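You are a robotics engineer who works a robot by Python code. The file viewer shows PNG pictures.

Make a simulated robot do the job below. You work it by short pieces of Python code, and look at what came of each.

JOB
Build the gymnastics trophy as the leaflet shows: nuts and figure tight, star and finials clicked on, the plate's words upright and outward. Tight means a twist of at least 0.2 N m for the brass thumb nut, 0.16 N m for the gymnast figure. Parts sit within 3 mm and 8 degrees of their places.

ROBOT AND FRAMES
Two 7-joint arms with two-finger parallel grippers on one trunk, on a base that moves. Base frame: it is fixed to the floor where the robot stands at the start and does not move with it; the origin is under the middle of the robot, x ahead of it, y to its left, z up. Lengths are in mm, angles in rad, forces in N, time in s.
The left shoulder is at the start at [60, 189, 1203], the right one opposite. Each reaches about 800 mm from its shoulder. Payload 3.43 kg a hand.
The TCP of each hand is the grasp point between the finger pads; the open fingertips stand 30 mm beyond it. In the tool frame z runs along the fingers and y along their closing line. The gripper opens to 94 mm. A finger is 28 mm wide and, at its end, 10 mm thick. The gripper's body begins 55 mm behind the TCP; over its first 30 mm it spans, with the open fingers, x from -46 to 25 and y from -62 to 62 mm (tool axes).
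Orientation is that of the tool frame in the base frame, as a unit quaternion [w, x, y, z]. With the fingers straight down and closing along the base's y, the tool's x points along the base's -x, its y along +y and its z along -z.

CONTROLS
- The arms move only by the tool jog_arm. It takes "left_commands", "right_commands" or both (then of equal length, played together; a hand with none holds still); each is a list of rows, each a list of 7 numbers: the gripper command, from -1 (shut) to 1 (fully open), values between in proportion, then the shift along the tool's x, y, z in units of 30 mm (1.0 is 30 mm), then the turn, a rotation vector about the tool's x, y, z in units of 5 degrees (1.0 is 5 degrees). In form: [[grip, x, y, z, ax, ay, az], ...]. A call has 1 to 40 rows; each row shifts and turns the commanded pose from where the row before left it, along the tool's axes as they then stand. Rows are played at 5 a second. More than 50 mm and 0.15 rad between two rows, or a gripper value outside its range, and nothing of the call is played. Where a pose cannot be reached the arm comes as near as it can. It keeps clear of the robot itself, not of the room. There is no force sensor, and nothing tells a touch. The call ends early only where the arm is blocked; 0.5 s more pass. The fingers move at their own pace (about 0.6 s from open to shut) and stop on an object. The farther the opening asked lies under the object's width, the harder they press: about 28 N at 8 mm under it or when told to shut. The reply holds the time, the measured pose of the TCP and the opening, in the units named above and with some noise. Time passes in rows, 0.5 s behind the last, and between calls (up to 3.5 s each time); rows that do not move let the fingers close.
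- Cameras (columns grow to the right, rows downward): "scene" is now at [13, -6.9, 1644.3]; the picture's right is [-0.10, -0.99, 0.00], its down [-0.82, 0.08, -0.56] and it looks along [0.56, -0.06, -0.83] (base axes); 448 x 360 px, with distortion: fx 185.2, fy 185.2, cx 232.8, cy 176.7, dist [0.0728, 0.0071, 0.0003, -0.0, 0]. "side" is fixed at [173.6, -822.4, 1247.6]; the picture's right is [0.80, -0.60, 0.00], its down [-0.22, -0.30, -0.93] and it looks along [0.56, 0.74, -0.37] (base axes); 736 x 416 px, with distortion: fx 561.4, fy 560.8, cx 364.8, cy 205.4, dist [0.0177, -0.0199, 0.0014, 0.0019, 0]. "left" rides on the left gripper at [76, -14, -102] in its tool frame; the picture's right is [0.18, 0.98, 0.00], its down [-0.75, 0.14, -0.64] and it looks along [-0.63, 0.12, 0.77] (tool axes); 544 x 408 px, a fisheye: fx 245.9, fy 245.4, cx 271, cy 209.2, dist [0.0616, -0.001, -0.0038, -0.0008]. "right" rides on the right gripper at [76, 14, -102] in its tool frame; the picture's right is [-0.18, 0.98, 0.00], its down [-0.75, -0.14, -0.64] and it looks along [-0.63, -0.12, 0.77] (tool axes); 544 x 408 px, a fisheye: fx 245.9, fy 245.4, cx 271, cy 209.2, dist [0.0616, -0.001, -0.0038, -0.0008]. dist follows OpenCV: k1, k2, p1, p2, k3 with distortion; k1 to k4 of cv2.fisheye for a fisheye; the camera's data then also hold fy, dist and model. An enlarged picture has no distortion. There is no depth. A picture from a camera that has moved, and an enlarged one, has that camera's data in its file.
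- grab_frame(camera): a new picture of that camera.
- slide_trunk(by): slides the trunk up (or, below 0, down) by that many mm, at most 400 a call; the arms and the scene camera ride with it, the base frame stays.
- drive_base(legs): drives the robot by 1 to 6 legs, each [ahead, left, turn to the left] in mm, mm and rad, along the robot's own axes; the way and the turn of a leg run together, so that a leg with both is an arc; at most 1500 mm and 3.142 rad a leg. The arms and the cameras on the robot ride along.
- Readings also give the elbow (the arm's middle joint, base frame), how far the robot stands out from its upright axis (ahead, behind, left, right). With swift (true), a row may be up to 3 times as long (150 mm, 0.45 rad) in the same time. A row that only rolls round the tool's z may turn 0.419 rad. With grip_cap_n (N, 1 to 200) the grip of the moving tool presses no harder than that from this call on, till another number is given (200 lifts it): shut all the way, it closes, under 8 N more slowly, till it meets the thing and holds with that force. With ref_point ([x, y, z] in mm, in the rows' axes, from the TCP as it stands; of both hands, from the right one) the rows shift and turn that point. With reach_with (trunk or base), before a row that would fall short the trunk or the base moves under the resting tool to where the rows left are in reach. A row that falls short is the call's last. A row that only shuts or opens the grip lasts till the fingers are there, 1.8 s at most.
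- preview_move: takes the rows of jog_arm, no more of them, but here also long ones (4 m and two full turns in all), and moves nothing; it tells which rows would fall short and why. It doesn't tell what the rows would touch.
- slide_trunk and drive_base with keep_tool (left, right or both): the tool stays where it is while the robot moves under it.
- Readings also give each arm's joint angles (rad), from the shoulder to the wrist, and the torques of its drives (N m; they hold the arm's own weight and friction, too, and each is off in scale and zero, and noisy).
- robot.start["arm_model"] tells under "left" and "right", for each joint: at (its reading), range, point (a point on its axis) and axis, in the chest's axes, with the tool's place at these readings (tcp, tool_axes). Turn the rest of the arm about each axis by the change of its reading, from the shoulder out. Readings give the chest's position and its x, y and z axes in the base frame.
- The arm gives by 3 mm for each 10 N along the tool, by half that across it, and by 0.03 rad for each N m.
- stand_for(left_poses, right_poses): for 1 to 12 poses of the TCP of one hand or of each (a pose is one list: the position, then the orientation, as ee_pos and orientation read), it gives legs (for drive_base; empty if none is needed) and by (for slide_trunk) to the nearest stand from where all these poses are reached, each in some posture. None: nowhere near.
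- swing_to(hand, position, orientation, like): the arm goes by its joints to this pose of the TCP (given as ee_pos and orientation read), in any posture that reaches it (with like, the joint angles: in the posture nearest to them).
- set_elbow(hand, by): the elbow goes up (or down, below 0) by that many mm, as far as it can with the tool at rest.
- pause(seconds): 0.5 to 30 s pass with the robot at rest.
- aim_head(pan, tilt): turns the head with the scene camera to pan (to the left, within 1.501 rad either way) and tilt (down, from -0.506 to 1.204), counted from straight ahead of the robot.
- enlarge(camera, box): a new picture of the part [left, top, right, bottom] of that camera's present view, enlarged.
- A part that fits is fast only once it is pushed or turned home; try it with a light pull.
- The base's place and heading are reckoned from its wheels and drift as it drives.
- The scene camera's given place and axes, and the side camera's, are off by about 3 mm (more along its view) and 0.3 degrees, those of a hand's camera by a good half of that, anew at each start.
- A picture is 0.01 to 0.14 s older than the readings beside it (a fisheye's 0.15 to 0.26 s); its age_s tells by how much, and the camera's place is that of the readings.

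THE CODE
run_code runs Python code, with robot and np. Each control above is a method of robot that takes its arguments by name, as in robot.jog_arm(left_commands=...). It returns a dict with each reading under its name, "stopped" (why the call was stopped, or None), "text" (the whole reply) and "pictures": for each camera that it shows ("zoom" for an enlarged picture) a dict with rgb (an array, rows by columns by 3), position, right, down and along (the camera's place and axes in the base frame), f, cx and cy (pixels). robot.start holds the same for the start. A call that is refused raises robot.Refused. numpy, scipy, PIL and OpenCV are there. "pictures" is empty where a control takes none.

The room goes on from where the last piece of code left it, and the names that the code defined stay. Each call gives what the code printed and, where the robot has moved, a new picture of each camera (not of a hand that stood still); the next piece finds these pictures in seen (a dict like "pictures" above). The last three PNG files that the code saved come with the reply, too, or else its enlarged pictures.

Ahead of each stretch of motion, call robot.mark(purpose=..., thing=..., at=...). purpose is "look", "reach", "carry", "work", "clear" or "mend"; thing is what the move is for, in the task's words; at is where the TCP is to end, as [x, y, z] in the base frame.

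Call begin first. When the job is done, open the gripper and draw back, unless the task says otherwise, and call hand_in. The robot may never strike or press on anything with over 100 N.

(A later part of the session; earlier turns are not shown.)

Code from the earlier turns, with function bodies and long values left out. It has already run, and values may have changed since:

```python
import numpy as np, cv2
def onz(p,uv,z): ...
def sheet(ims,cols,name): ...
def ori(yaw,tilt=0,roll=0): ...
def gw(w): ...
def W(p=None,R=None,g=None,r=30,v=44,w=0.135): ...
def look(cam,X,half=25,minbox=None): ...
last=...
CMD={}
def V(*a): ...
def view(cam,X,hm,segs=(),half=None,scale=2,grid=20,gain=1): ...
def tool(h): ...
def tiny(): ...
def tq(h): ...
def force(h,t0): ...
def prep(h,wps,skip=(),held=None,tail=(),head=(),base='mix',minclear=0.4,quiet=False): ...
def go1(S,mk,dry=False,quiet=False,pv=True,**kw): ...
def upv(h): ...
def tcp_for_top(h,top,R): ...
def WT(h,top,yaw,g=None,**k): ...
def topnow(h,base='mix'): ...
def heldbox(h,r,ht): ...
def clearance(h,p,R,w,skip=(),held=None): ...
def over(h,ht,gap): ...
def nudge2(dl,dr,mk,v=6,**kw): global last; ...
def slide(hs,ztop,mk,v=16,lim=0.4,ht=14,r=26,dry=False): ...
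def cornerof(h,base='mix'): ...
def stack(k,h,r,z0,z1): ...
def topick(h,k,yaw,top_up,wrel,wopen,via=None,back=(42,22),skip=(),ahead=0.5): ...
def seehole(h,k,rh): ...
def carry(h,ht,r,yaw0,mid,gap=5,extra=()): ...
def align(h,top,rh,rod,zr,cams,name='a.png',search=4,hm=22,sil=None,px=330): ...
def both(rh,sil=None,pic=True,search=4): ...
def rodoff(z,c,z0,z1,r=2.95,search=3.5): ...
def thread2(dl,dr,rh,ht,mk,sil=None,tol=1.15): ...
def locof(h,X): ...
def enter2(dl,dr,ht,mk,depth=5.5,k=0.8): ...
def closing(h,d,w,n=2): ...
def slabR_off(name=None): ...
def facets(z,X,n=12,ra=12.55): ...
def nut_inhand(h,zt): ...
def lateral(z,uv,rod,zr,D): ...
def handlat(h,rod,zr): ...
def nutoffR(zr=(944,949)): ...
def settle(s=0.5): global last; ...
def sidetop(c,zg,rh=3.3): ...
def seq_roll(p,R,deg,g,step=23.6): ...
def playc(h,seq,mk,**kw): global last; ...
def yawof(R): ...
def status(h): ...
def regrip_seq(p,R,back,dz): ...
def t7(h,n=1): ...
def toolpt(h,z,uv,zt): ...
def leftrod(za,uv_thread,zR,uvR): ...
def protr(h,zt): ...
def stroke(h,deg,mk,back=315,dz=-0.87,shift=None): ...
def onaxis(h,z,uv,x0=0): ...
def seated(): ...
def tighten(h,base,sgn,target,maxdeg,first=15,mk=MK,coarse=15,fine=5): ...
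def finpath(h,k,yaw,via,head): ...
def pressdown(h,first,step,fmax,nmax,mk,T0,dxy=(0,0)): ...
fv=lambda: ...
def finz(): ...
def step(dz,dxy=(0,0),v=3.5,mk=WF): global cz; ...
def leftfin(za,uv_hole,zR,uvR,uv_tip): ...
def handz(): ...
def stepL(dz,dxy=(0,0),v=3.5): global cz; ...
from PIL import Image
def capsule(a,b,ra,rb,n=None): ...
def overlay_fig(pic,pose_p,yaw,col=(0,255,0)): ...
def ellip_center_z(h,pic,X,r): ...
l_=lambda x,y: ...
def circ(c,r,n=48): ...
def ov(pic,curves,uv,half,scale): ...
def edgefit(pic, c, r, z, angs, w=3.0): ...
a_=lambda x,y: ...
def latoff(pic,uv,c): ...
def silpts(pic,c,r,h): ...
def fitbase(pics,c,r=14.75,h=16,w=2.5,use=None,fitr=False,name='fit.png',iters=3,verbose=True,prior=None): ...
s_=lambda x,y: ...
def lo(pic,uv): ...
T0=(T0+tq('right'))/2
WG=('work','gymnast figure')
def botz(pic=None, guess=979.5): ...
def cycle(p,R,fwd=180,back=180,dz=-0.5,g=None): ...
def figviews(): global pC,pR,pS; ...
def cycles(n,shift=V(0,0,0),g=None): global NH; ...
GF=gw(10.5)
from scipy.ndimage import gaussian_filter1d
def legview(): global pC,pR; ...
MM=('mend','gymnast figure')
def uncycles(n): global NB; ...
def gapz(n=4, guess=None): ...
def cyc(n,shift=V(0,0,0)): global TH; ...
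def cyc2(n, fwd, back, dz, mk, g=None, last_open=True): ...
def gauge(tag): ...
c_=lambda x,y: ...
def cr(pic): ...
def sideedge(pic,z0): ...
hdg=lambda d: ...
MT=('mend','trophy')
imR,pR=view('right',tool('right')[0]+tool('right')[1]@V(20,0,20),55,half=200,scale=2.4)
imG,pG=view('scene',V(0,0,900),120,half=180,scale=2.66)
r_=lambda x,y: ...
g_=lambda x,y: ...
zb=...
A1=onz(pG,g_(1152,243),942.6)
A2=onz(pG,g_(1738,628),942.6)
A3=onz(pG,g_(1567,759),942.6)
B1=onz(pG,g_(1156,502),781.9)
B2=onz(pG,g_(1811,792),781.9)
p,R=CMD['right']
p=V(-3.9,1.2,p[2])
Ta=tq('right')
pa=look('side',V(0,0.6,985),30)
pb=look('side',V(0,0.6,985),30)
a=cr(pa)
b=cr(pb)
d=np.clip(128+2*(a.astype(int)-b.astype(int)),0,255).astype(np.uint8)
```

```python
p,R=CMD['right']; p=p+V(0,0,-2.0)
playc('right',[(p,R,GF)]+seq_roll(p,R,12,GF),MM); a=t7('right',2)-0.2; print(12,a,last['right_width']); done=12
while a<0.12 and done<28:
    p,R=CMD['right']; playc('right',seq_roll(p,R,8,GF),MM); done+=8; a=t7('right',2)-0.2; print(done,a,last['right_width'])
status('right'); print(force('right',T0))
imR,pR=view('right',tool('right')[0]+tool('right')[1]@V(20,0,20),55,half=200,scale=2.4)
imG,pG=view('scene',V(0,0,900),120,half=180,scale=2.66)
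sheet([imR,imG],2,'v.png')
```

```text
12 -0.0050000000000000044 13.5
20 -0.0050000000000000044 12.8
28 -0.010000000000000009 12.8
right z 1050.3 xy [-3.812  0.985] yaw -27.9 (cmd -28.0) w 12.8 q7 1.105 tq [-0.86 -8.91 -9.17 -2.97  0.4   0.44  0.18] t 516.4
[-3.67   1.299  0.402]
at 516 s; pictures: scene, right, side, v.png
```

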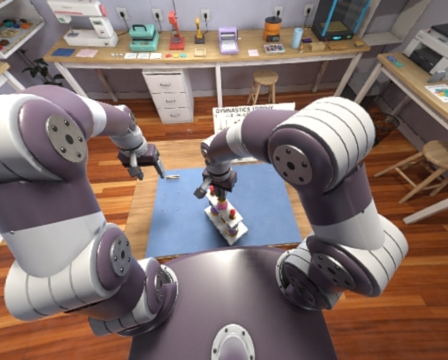

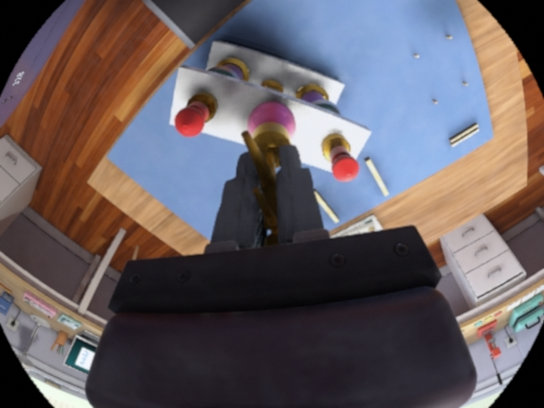

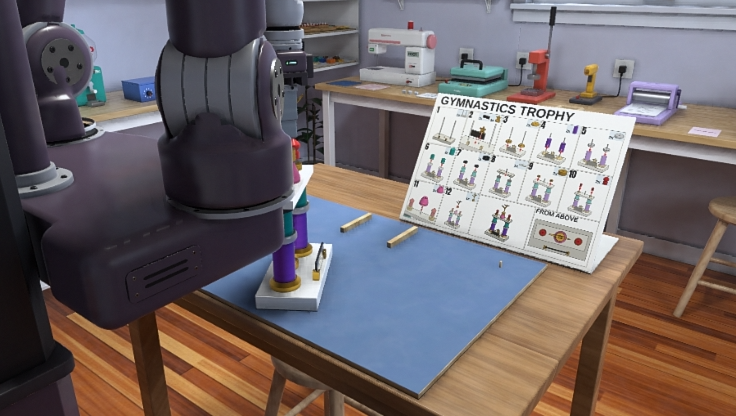

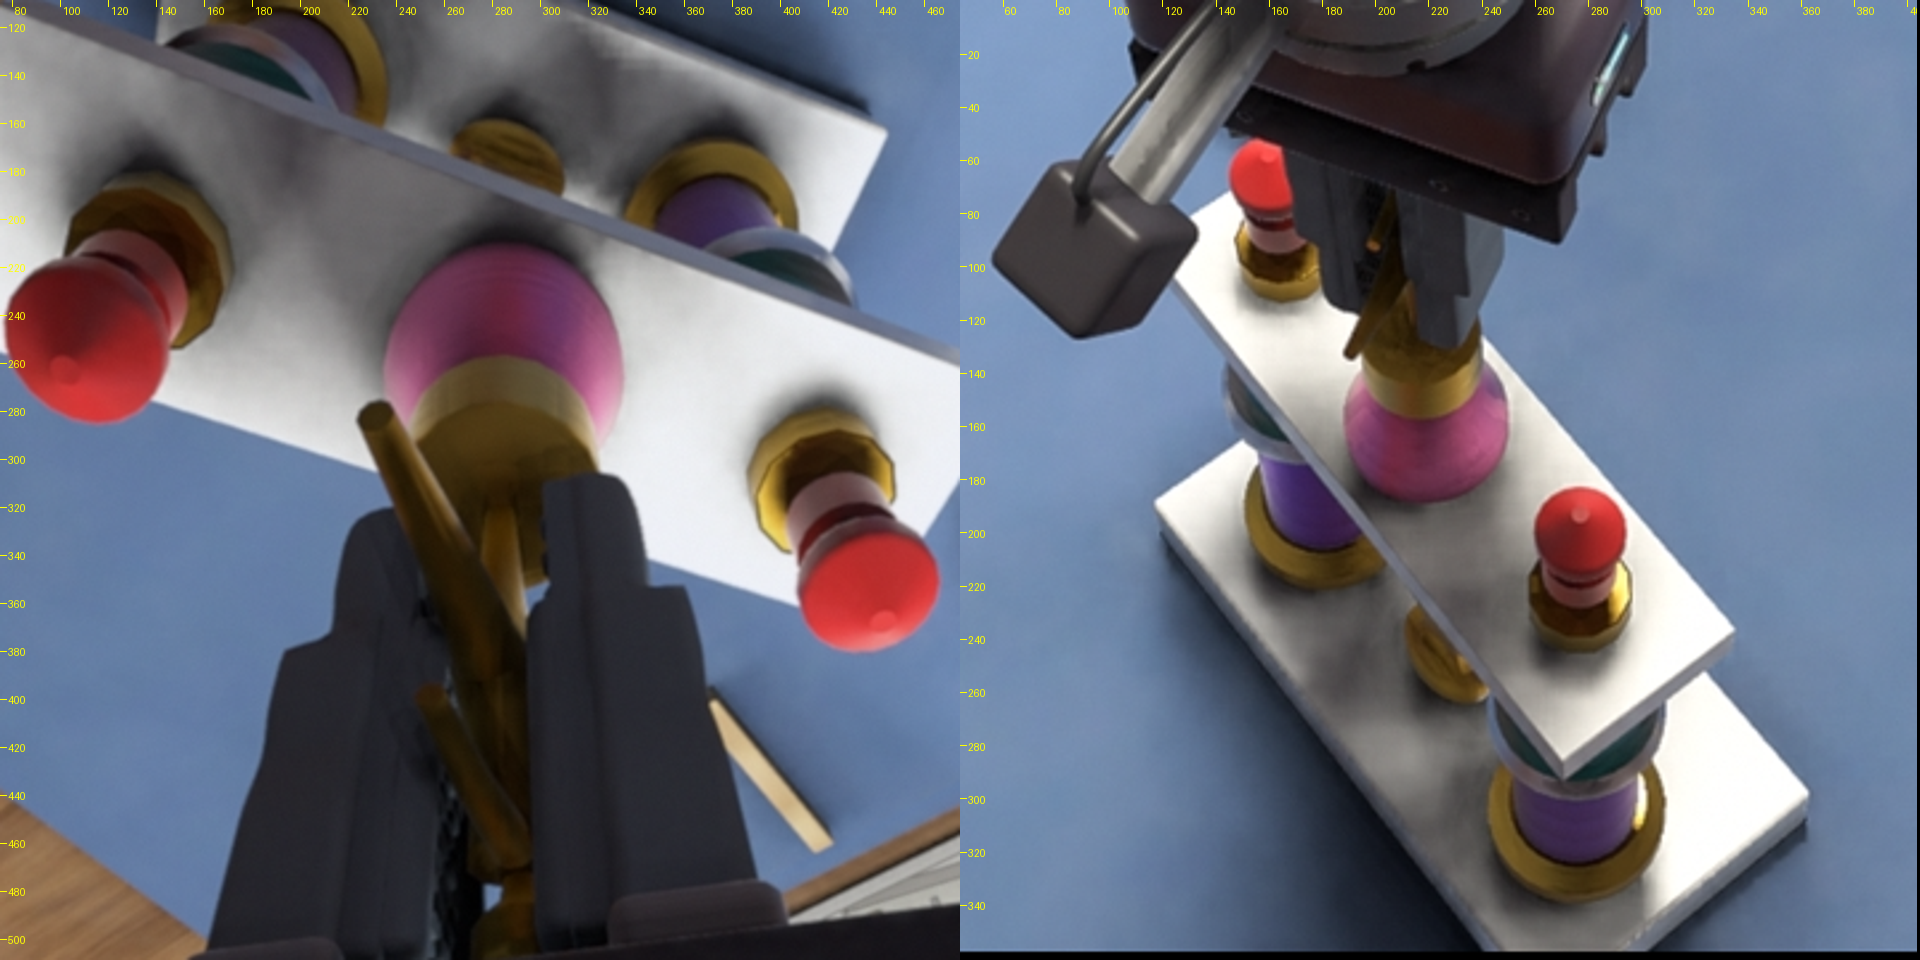

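```python
p,R=CMD['right']; p=p+V(0.3,-0.1,0)
s=seq_roll(p,R,102,GF); q,Rq=s[-1][:2]; s+=[(q,Rq,GF),(q,Rq,GF),(q,Rq,gw(30))]
playc('right',s,MM); status('right')
def snap(n=4):
    P=[look('side',V(0,0.6,985),30) for i in range(n)]; out=dict(P[0]); out['rgb']=np.mean([x['rgb'].astype(float) for x in P],0); return out
REF=snap()
imR,pR=view('right',tool('right')[0]+tool('right')[1]@V(20,0,20),55,half=200,scale=2.4)
im=Image.fromarray(REF['rgb'][170:290,365:485].astype(np.uint8)).resize((960,960),Image.BICUBIC)
sheet([imR,im],2,'v.png')
```

```text
right z 1051.5 xy [-4.09   1.001] yaw -129.8 (cmd -130.0) w 30.1 q7 2.883 tq [ 0.04 -8.95 -9.36 -3.56 -0.1   0.05  0.21] t 518.5
at 518 s; pictures: scene, right, side, v.png
```

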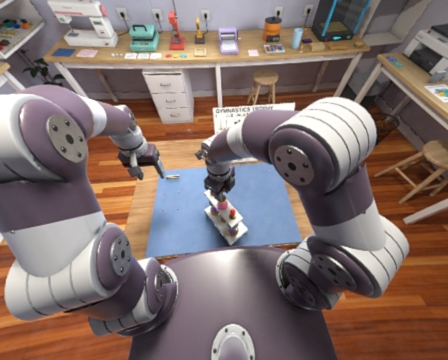

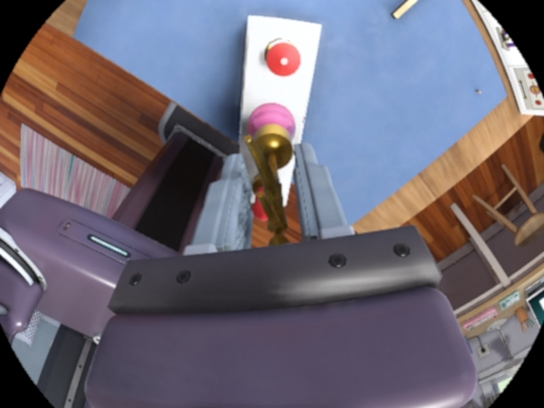

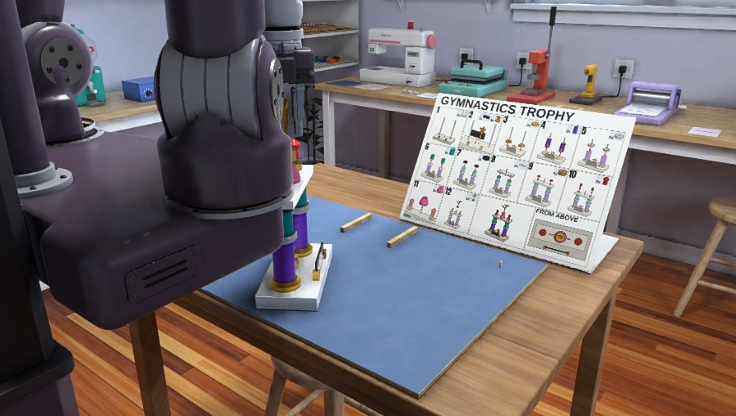

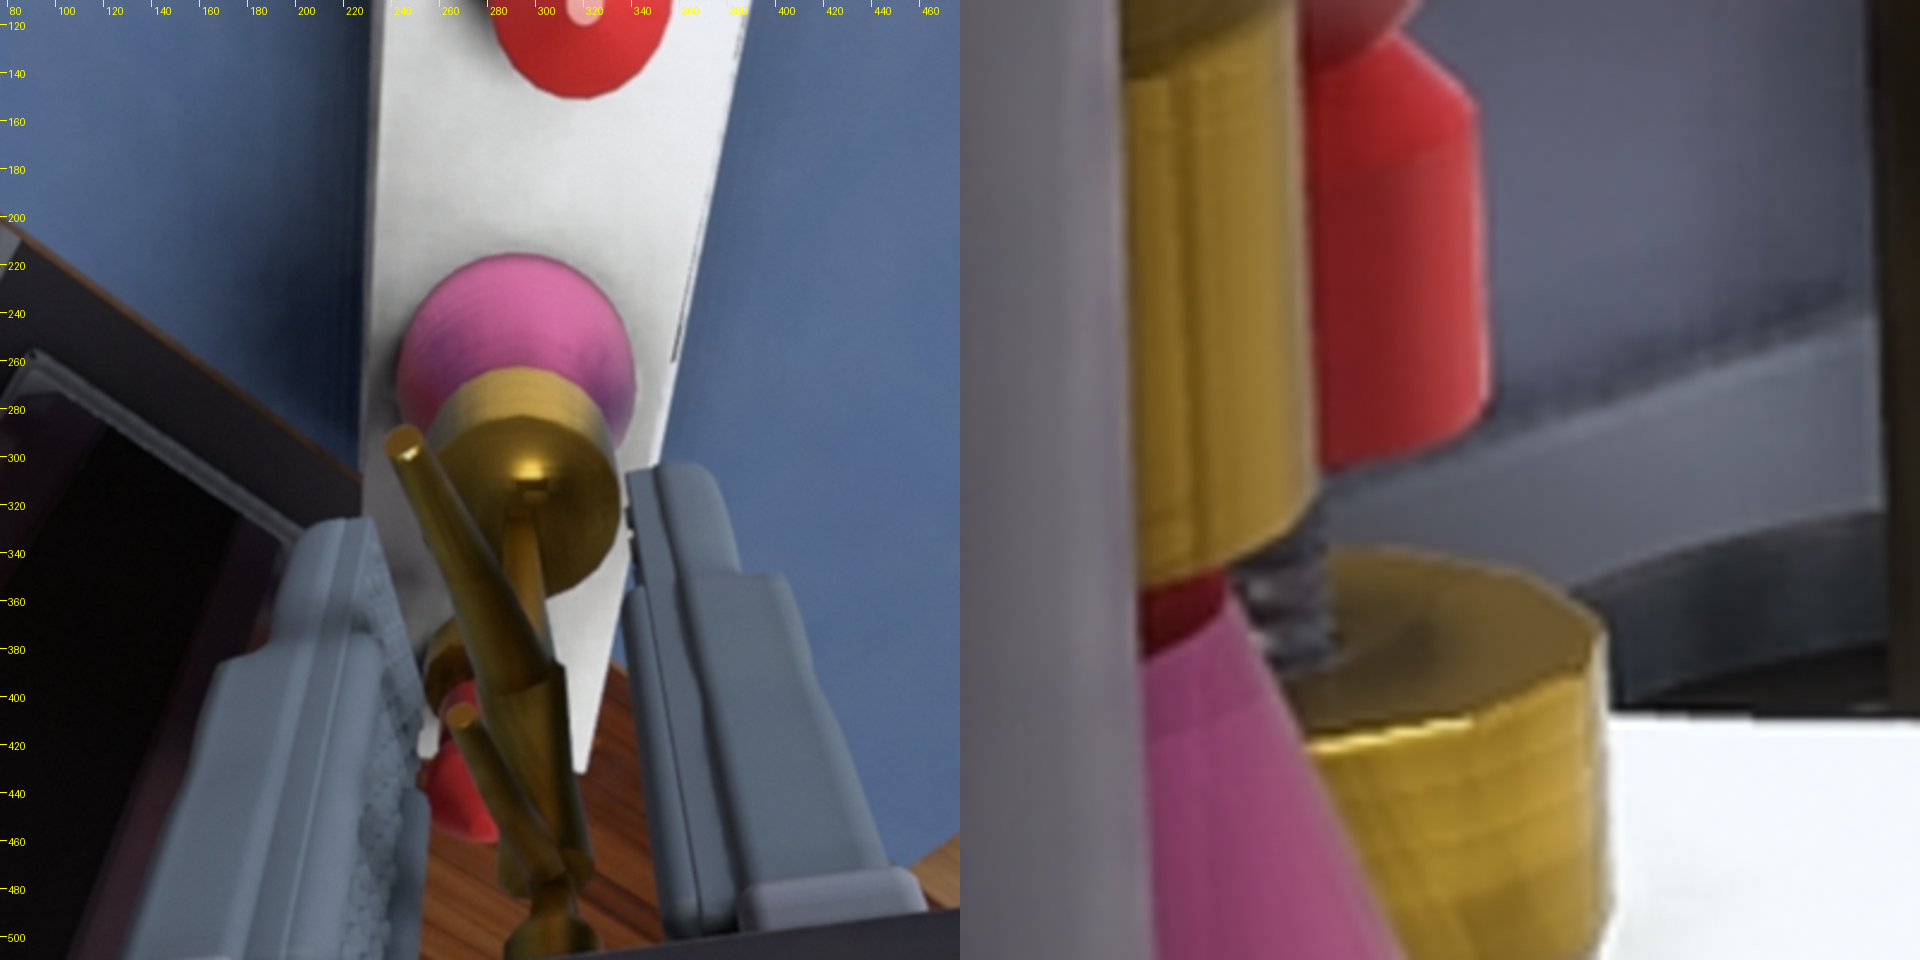

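```python
p,R=CMD['right']
s=[(p,R,gw(8)),(p+V(0,0,1.8),R,gw(8))]; s+=seq_roll(s[-1][0],R,-163,gw(8))
playc('right',s,MM); status('right'); print('torque',tq('right')[6]-0.2,force('right',T0))
S1=snap(2)
imR,pR=view('right',tool('right')[0]+tool('right')[1]@V(20,0,20),55,half=200,scale=2.4)
im=Image.fromarray(S1['rgb'][170:290,365:485].astype(np.uint8)).resize((960,960),Image.BICUBIC)
sheet([imR,im],2,'v.png')
```

```text
right z 1052.7 xy [-4.723  0.966] yaw 33.4 (cmd 33.0) w 13.6 q7 0.033 tq [-0.13 -8.58 -9.74 -3.78 -0.24  0.22  0.25] t 521.0
torque 0.04999999999999999 [-0.158  0.625 -0.538]
at 521 s; pictures: scene, right, side, v.png
```

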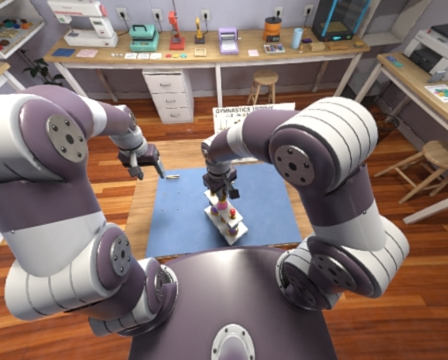

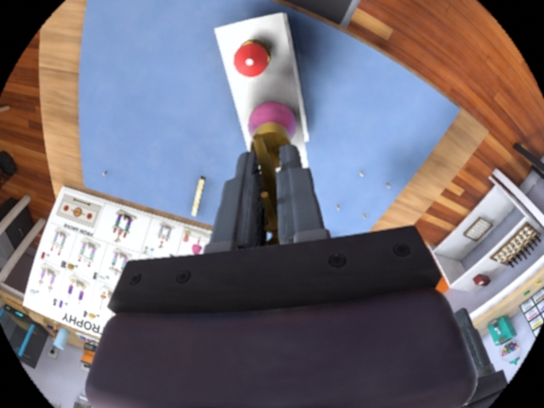

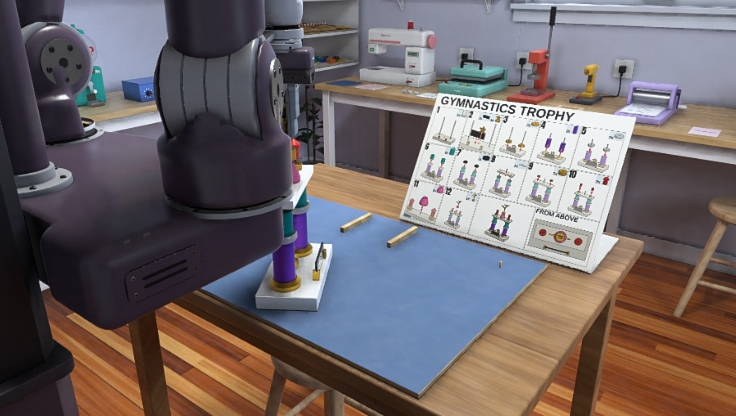

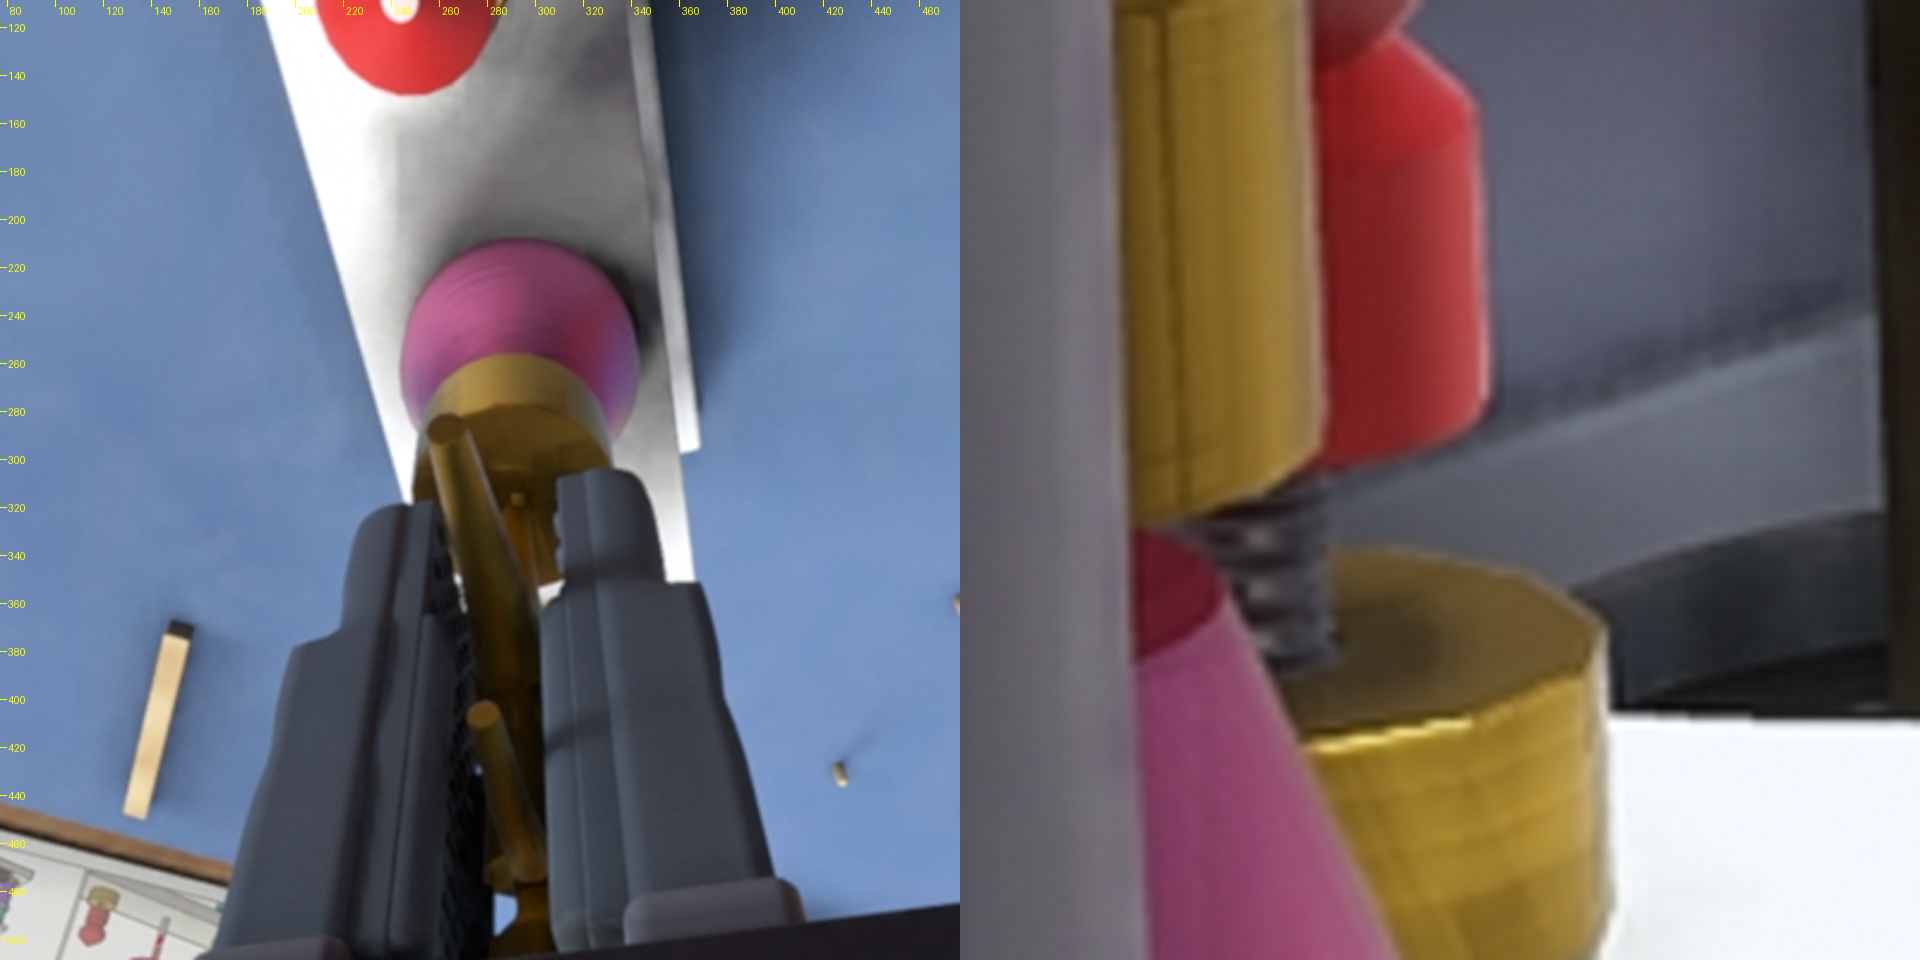

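```python
p,R=CMD['right']
playc('right',seq_roll(p,R,-125.5,gw(8)),MM); status('right'); print('torque',tq('right')[6]-0.2,force('right',T0))
S1=snap(2)
imR,pR=view('right',tool('right')[0]+tool('right')[1]@V(20,0,20),75,half=270,scale=3)
imG,pG=view('scene',V(0,0,980),80,half=180,scale=4)
im=Image.fromarray(S1['rgb'][170:290,365:485].astype(np.uint8)).resize((960,960),Image.BICUBIC)
sheet([imR],1,'v.png'); sheet([imG],1,'w.png'); im.save('x.png')
```

```text
right z 1052.7 xy [-4.085  1.211] yaw 158.6 (cmd 158.5) w 13.6 q7 -2.152 tq [ 0.38 -9.42 -9.28 -3.45 -0.09 -0.05  0.2 ] t 522.6
torque 0.0 [-0.593 -1.078  0.712]
at 523 s; pictures: scene, right, side, v.png, w.png, x.png
```

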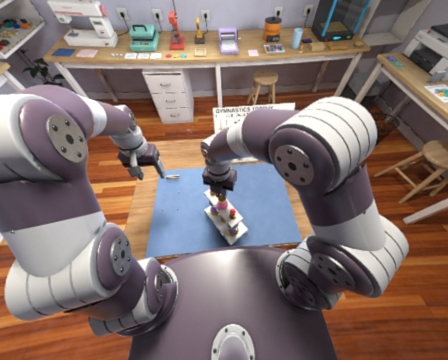

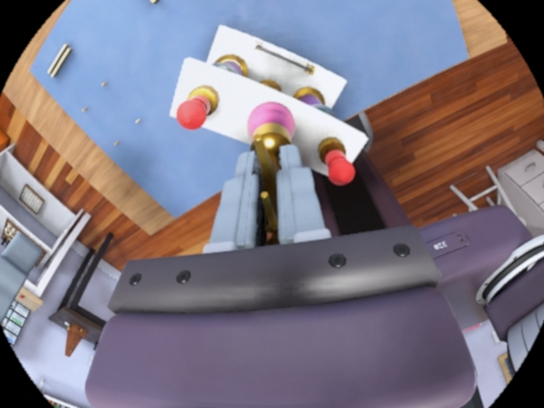

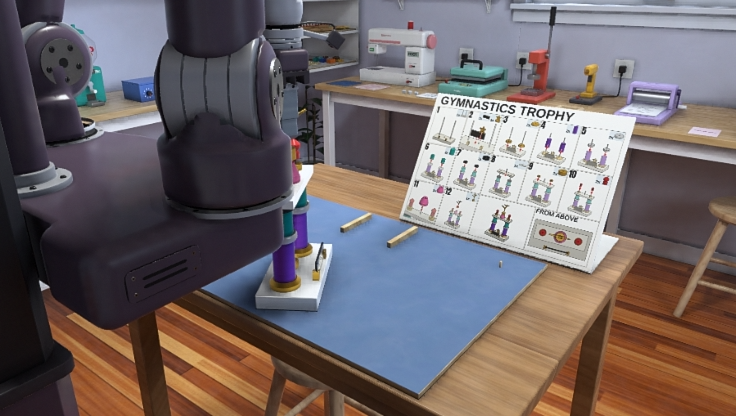

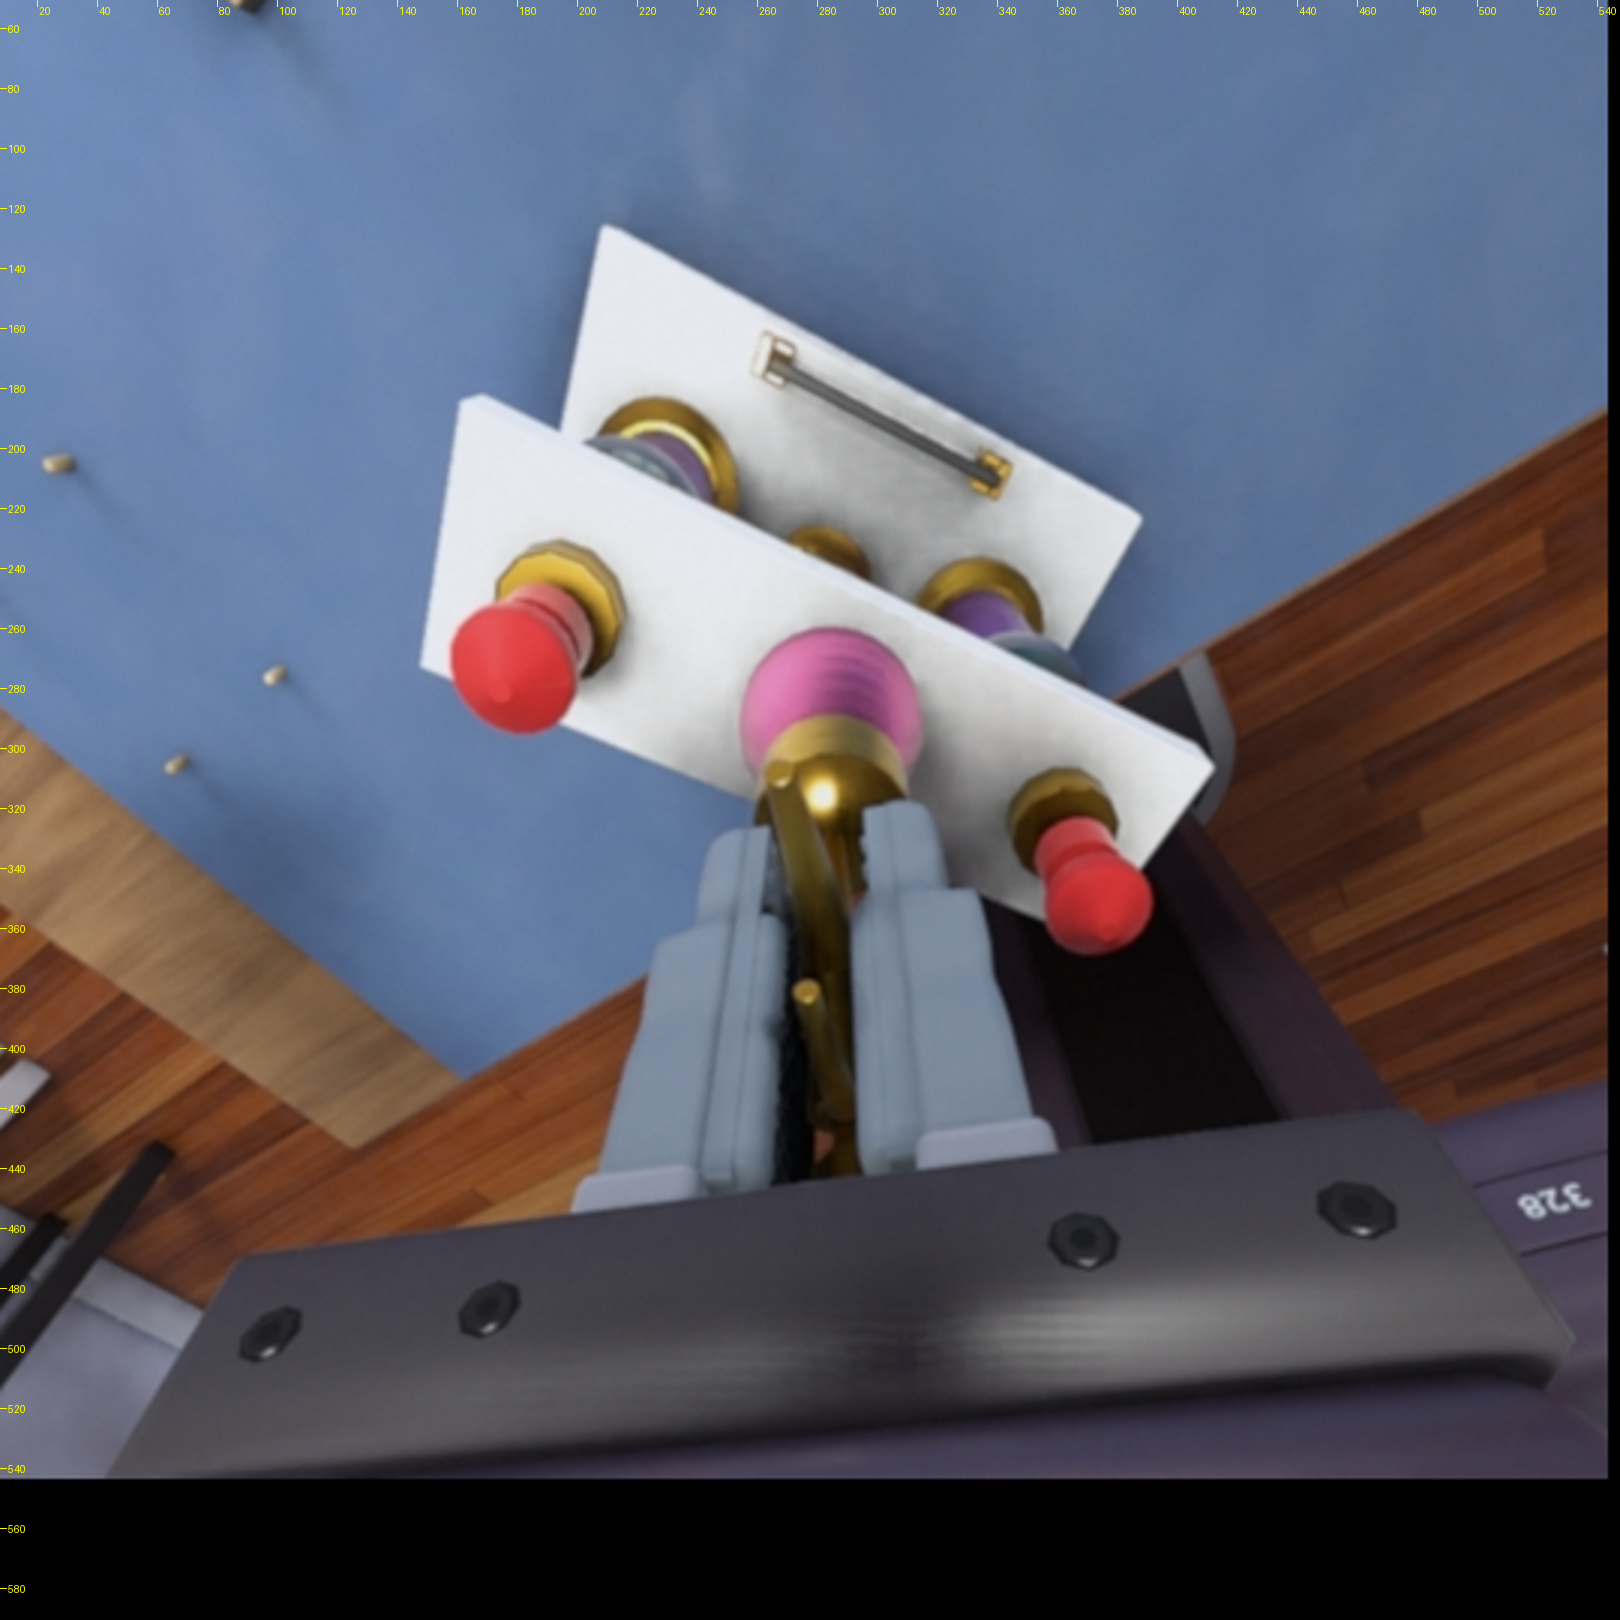

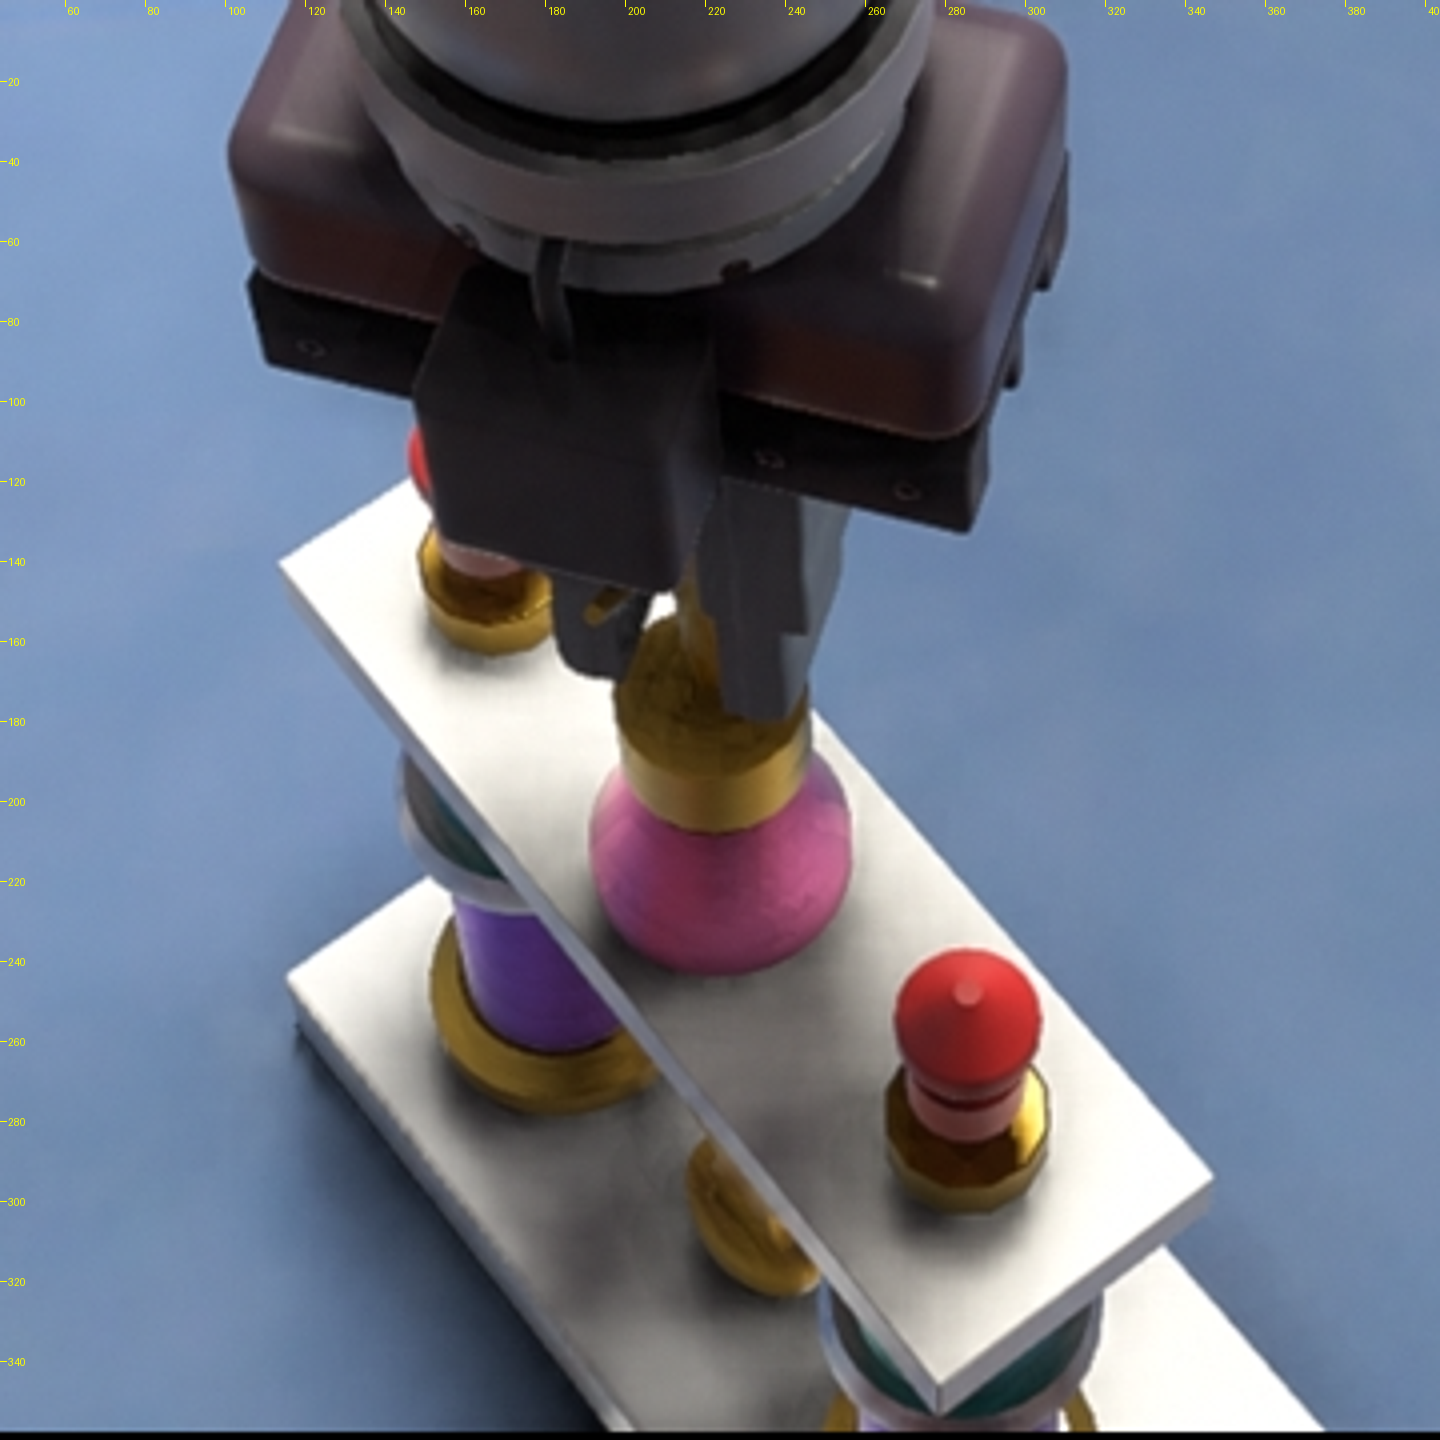

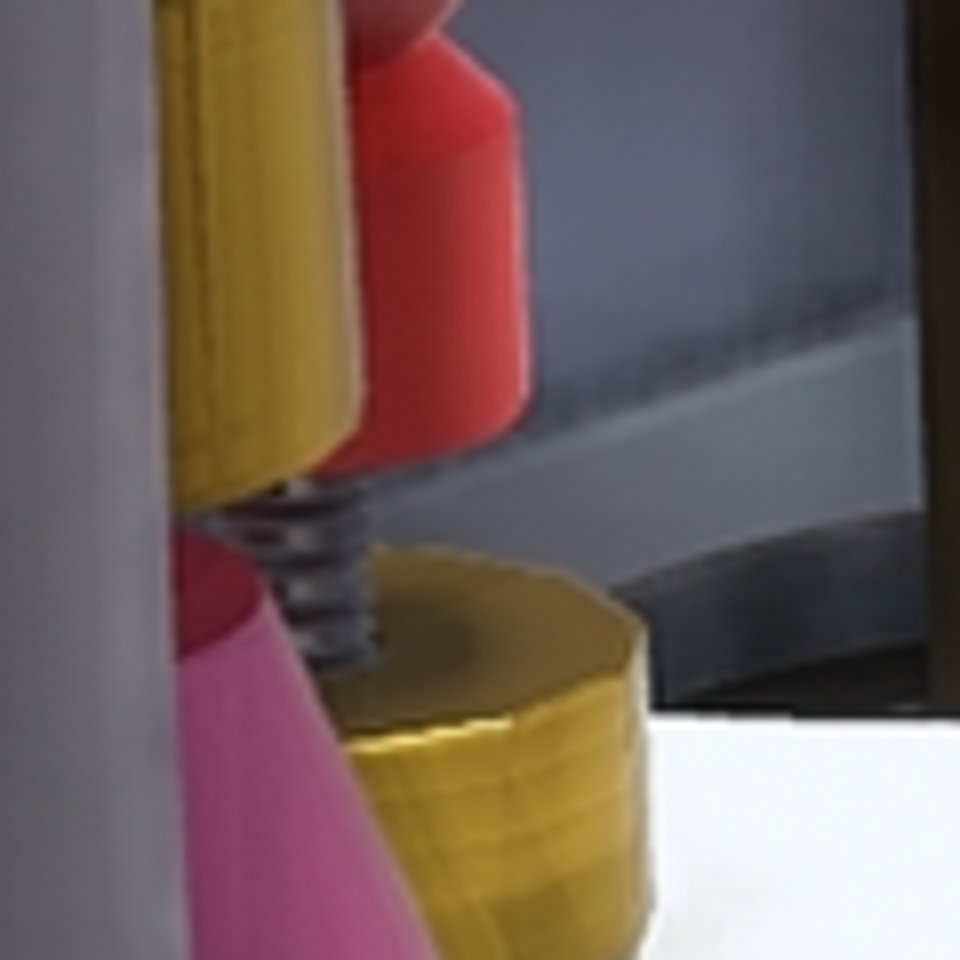

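```python
def relhead(pR,r_,leg,arm,f_plus,f_minus,zfoot):
    L=onz(pR,r_(*leg),zfoot+76.2); B_=onz(pR,r_(*arm),zfoot+93.1); Fp=onz(pR,r_(*f_plus),997.5); Fm=onz(pR,r_(*f_minus),997.5); Cc=(Fp+Fm)/2
    sl=hdg(Fp-Fm); w=lambda a:round((a+180)%360-180,1)
    print('slab',round(sl,1),'span',round(np.linalg.norm(Fp-Fm),1),'leg r',round(np.linalg.norm((L-Cc)[:2]),1),'rel heading',w(hdg(L-Cc)-sl),w(hdg(L-B_)-sl)); return w(hdg(L-Cc)-sl),w(hdg(L-B_)-sl)
r_=lambda x,y:(20+(x-37)/3,60+(y-29)/3)
h1,h2=relhead(pR,r_,(780,773),(807,991),(1107,935),(501,692),981.6)
assert -130<(h1+h2)/2<-121
p,R=CMD['right']
s=[(p+V(0,0,-0.45*i),R,gw(8)) for i in range(1,5)]; q=s[-1][0]
s+=[(q,R,gw(8)),(q,R,gw(8)),(q,R,gw(13)),(q,R,gw(17)),(q,R,gw(28)),(q,R,gw(28)),(q,R,gw(28))]
playc('right',s,MM); status('right'); print('torque',tq('right')[6]-0.2,force('right',T0))
S2=snap(4)
def rimv(pic,cols=range(389,399),rows=(225,252)):
    rgb=pic['rgb']; G=(rgb[...,1]-rgb[...,2])/(rgb.sum(2)+30); out=[]
    for c in cols:
        g=-np.gradient(gaussian_filter1d(G[rows[0]:rows[1],c],0.7)); j=g.argmax(); k=np.arange(max(j-3,0),min(j+4,len(g))); w_=np.clip(g[k]-0.25*g[j],0,None); out.append(rows[0]+(k*w_).sum()/w_.sum())
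    return np.array(out)
print('rim rise vs reference (mm)',np.round((rimv(REF)-rimv(S2))/3.5,2))
imR,pR=view('right',tool('right')[0]+tool('right')[1]@V(20,0,20),75,half=160,scale=3)
im=Image.fromarray(S2['rgb'][170:290,365:485].astype(np.uint8)).resize((960,960),Image.BICUBIC)
sheet([imR,im],2,'v.png')
```

```text
slab -124.6 span 122.8 leg r 36.3 rel heading -124.1 -123.0
right z 1050.4 xy [-4.226  1.084] yaw 158.9 (cmd 158.5) w 28.2 q7 -2.15 tq [ 0.07 -9.01 -9.43 -3.59 -0.1   0.06  0.19] t 525.0
torque -0.010000000000000009 [-0.521 -0.069  0.004]
rim rise vs reference (mm) [0.35 0.29 0.32 0.28 0.29 0.27 0.29 0.31 0.37 0.35]
at 525 s; pictures: scene, right, side, v.png
```

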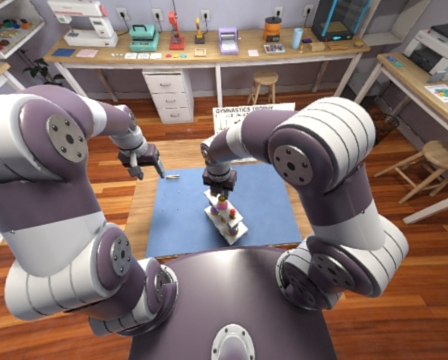

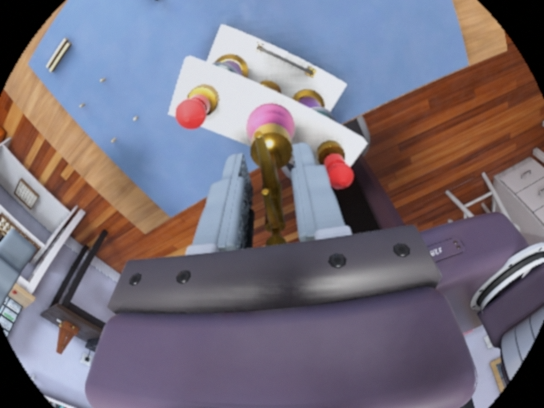

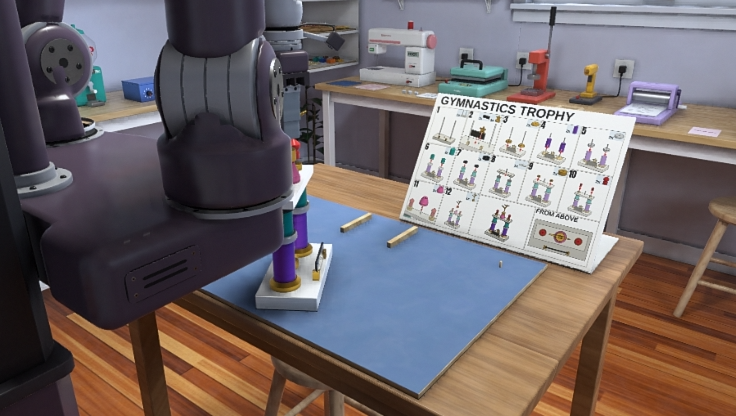

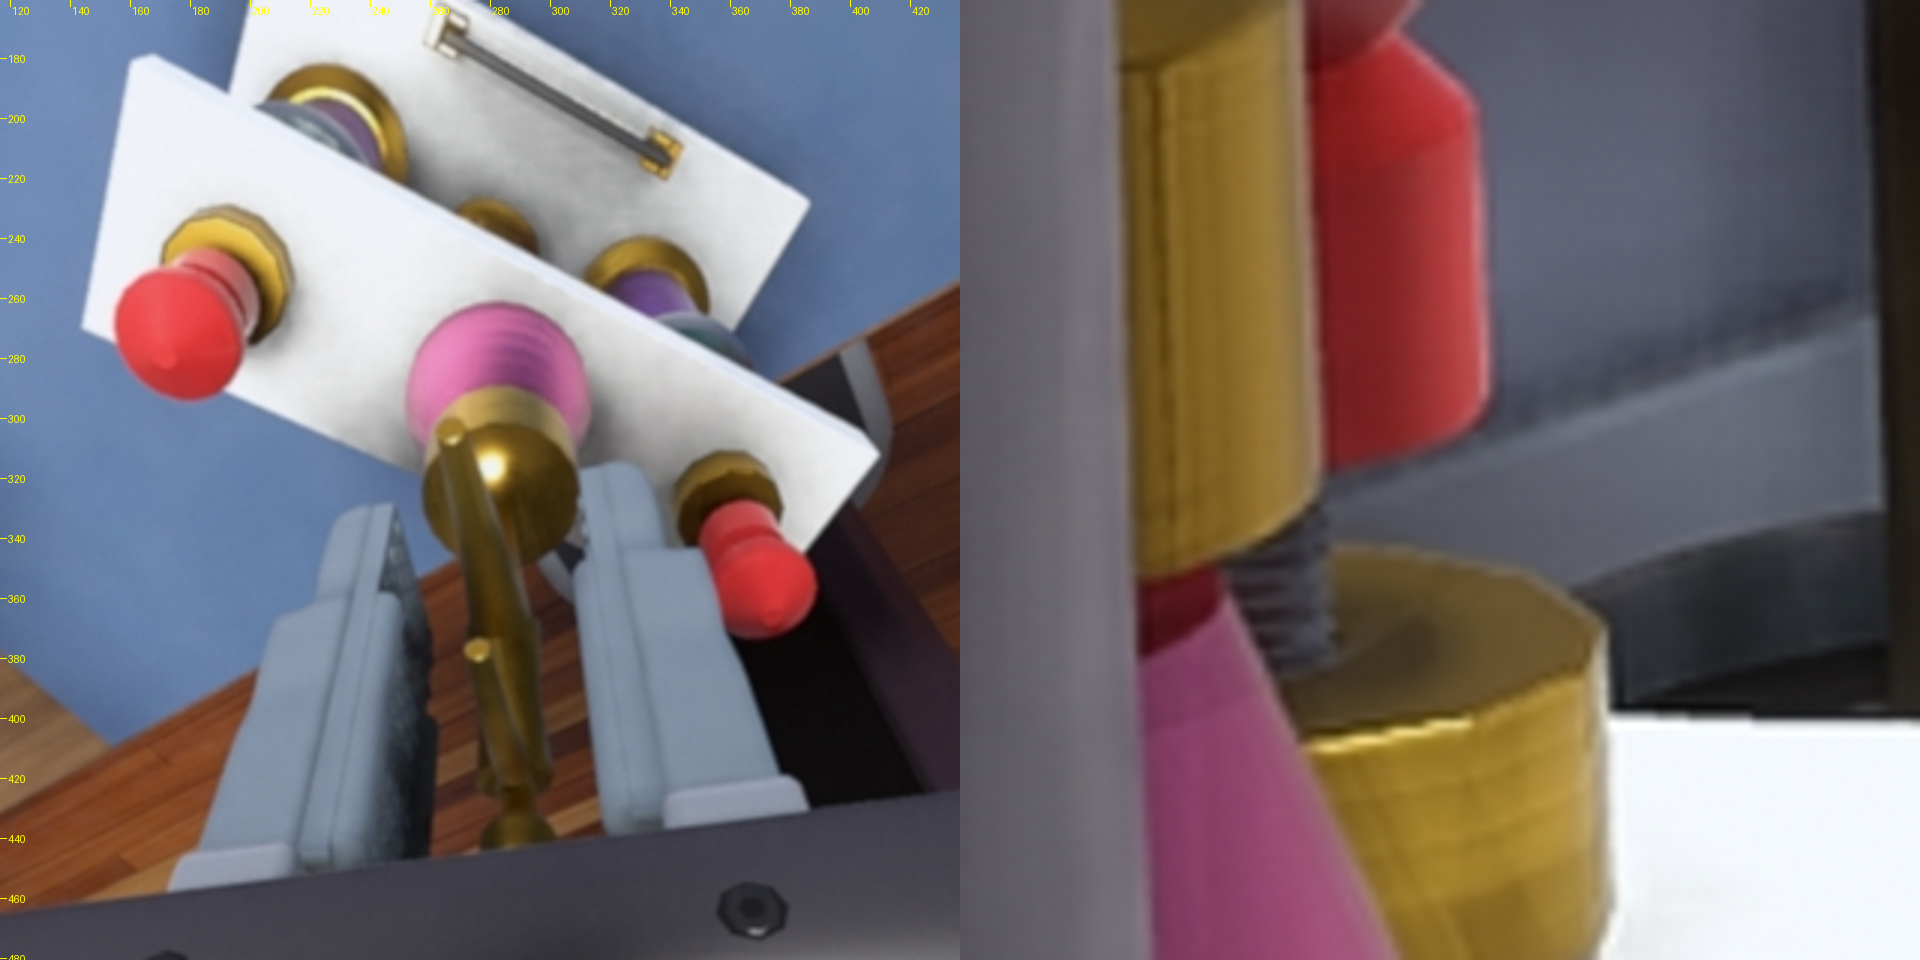

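```python
p,R=CMD['right']
s=[(p,R,GF)]+seq_roll(p,R,288.5,GF); q,Rq=s[-1][:2]; s+=[(q,Rq,GF),(q,Rq,GF),(q,Rq,gw(30))]
playc('right',s,WG); status('right'); print('torque',tq('right')[6]-0.2,force('right',T0))
S3=snap(4)
d=(rimv(REF)-rimv(S3))/3.5; print('rim rise vs reference (mm)',np.round(d,2),d.mean())
# static check on the far nut's top edge
def edgev(pic,cols,rows,ch=0):
    out=[]
    for c in cols:
        g=np.abs(np.gradient(gaussian_filter1d(pic['rgb'][rows[0]:rows[1],c,ch],0.7))); j=g.argmax(); k=np.arange(max(j-3,0),min(j+4,len(g))); w_=np.clip(g[k]-0.25*g[j],0,None); out.append(rows[0]+(k*w_).sum()/w_.sum())
    return np.mean(out)
for nm,S in (('ref',REF),('start',S2),('now',S3)): print(nm,'slab edge',round(edgev(S,range(452,480),(252,266)),3),'foot top rim',round(edgev(S,range(388,398),(170,186)),3))
imR,pR=view('right',tool('right')[0]+tool('right')[1]@V(20,0,20),75,half=160,scale=3)
im=Image.fromarray(S3['rgb'][170:290,365:485].astype(np.uint8)).resize((960,960),Image.BICUBIC)
sheet([imR,im],2,'v.png')
```

```text
right z 1051.5 xy [-3.919  1.833] yaw -130.0 (cmd -130.0) w 30.6 q7 2.887 tq [ 0.17 -9.02 -9.56 -3.74 -0.15  0.12  0.14] t 529.0
torque -0.06 [-0.191 -0.219  0.162]
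rim rise vs reference (mm) [-0.4  -1.69 -0.81 -0.87 -0.69 -0.67 -0.61 -0.52 -0.43 -0.42] -0.7103832259829266
ref slab edge 259.47 foot top rim 177.233
start slab edge 259.473 foot top rim 176.398
now slab edge 259.452 foot top rim 178.834
at 529 s; pictures: scene, right, side, v.png
```

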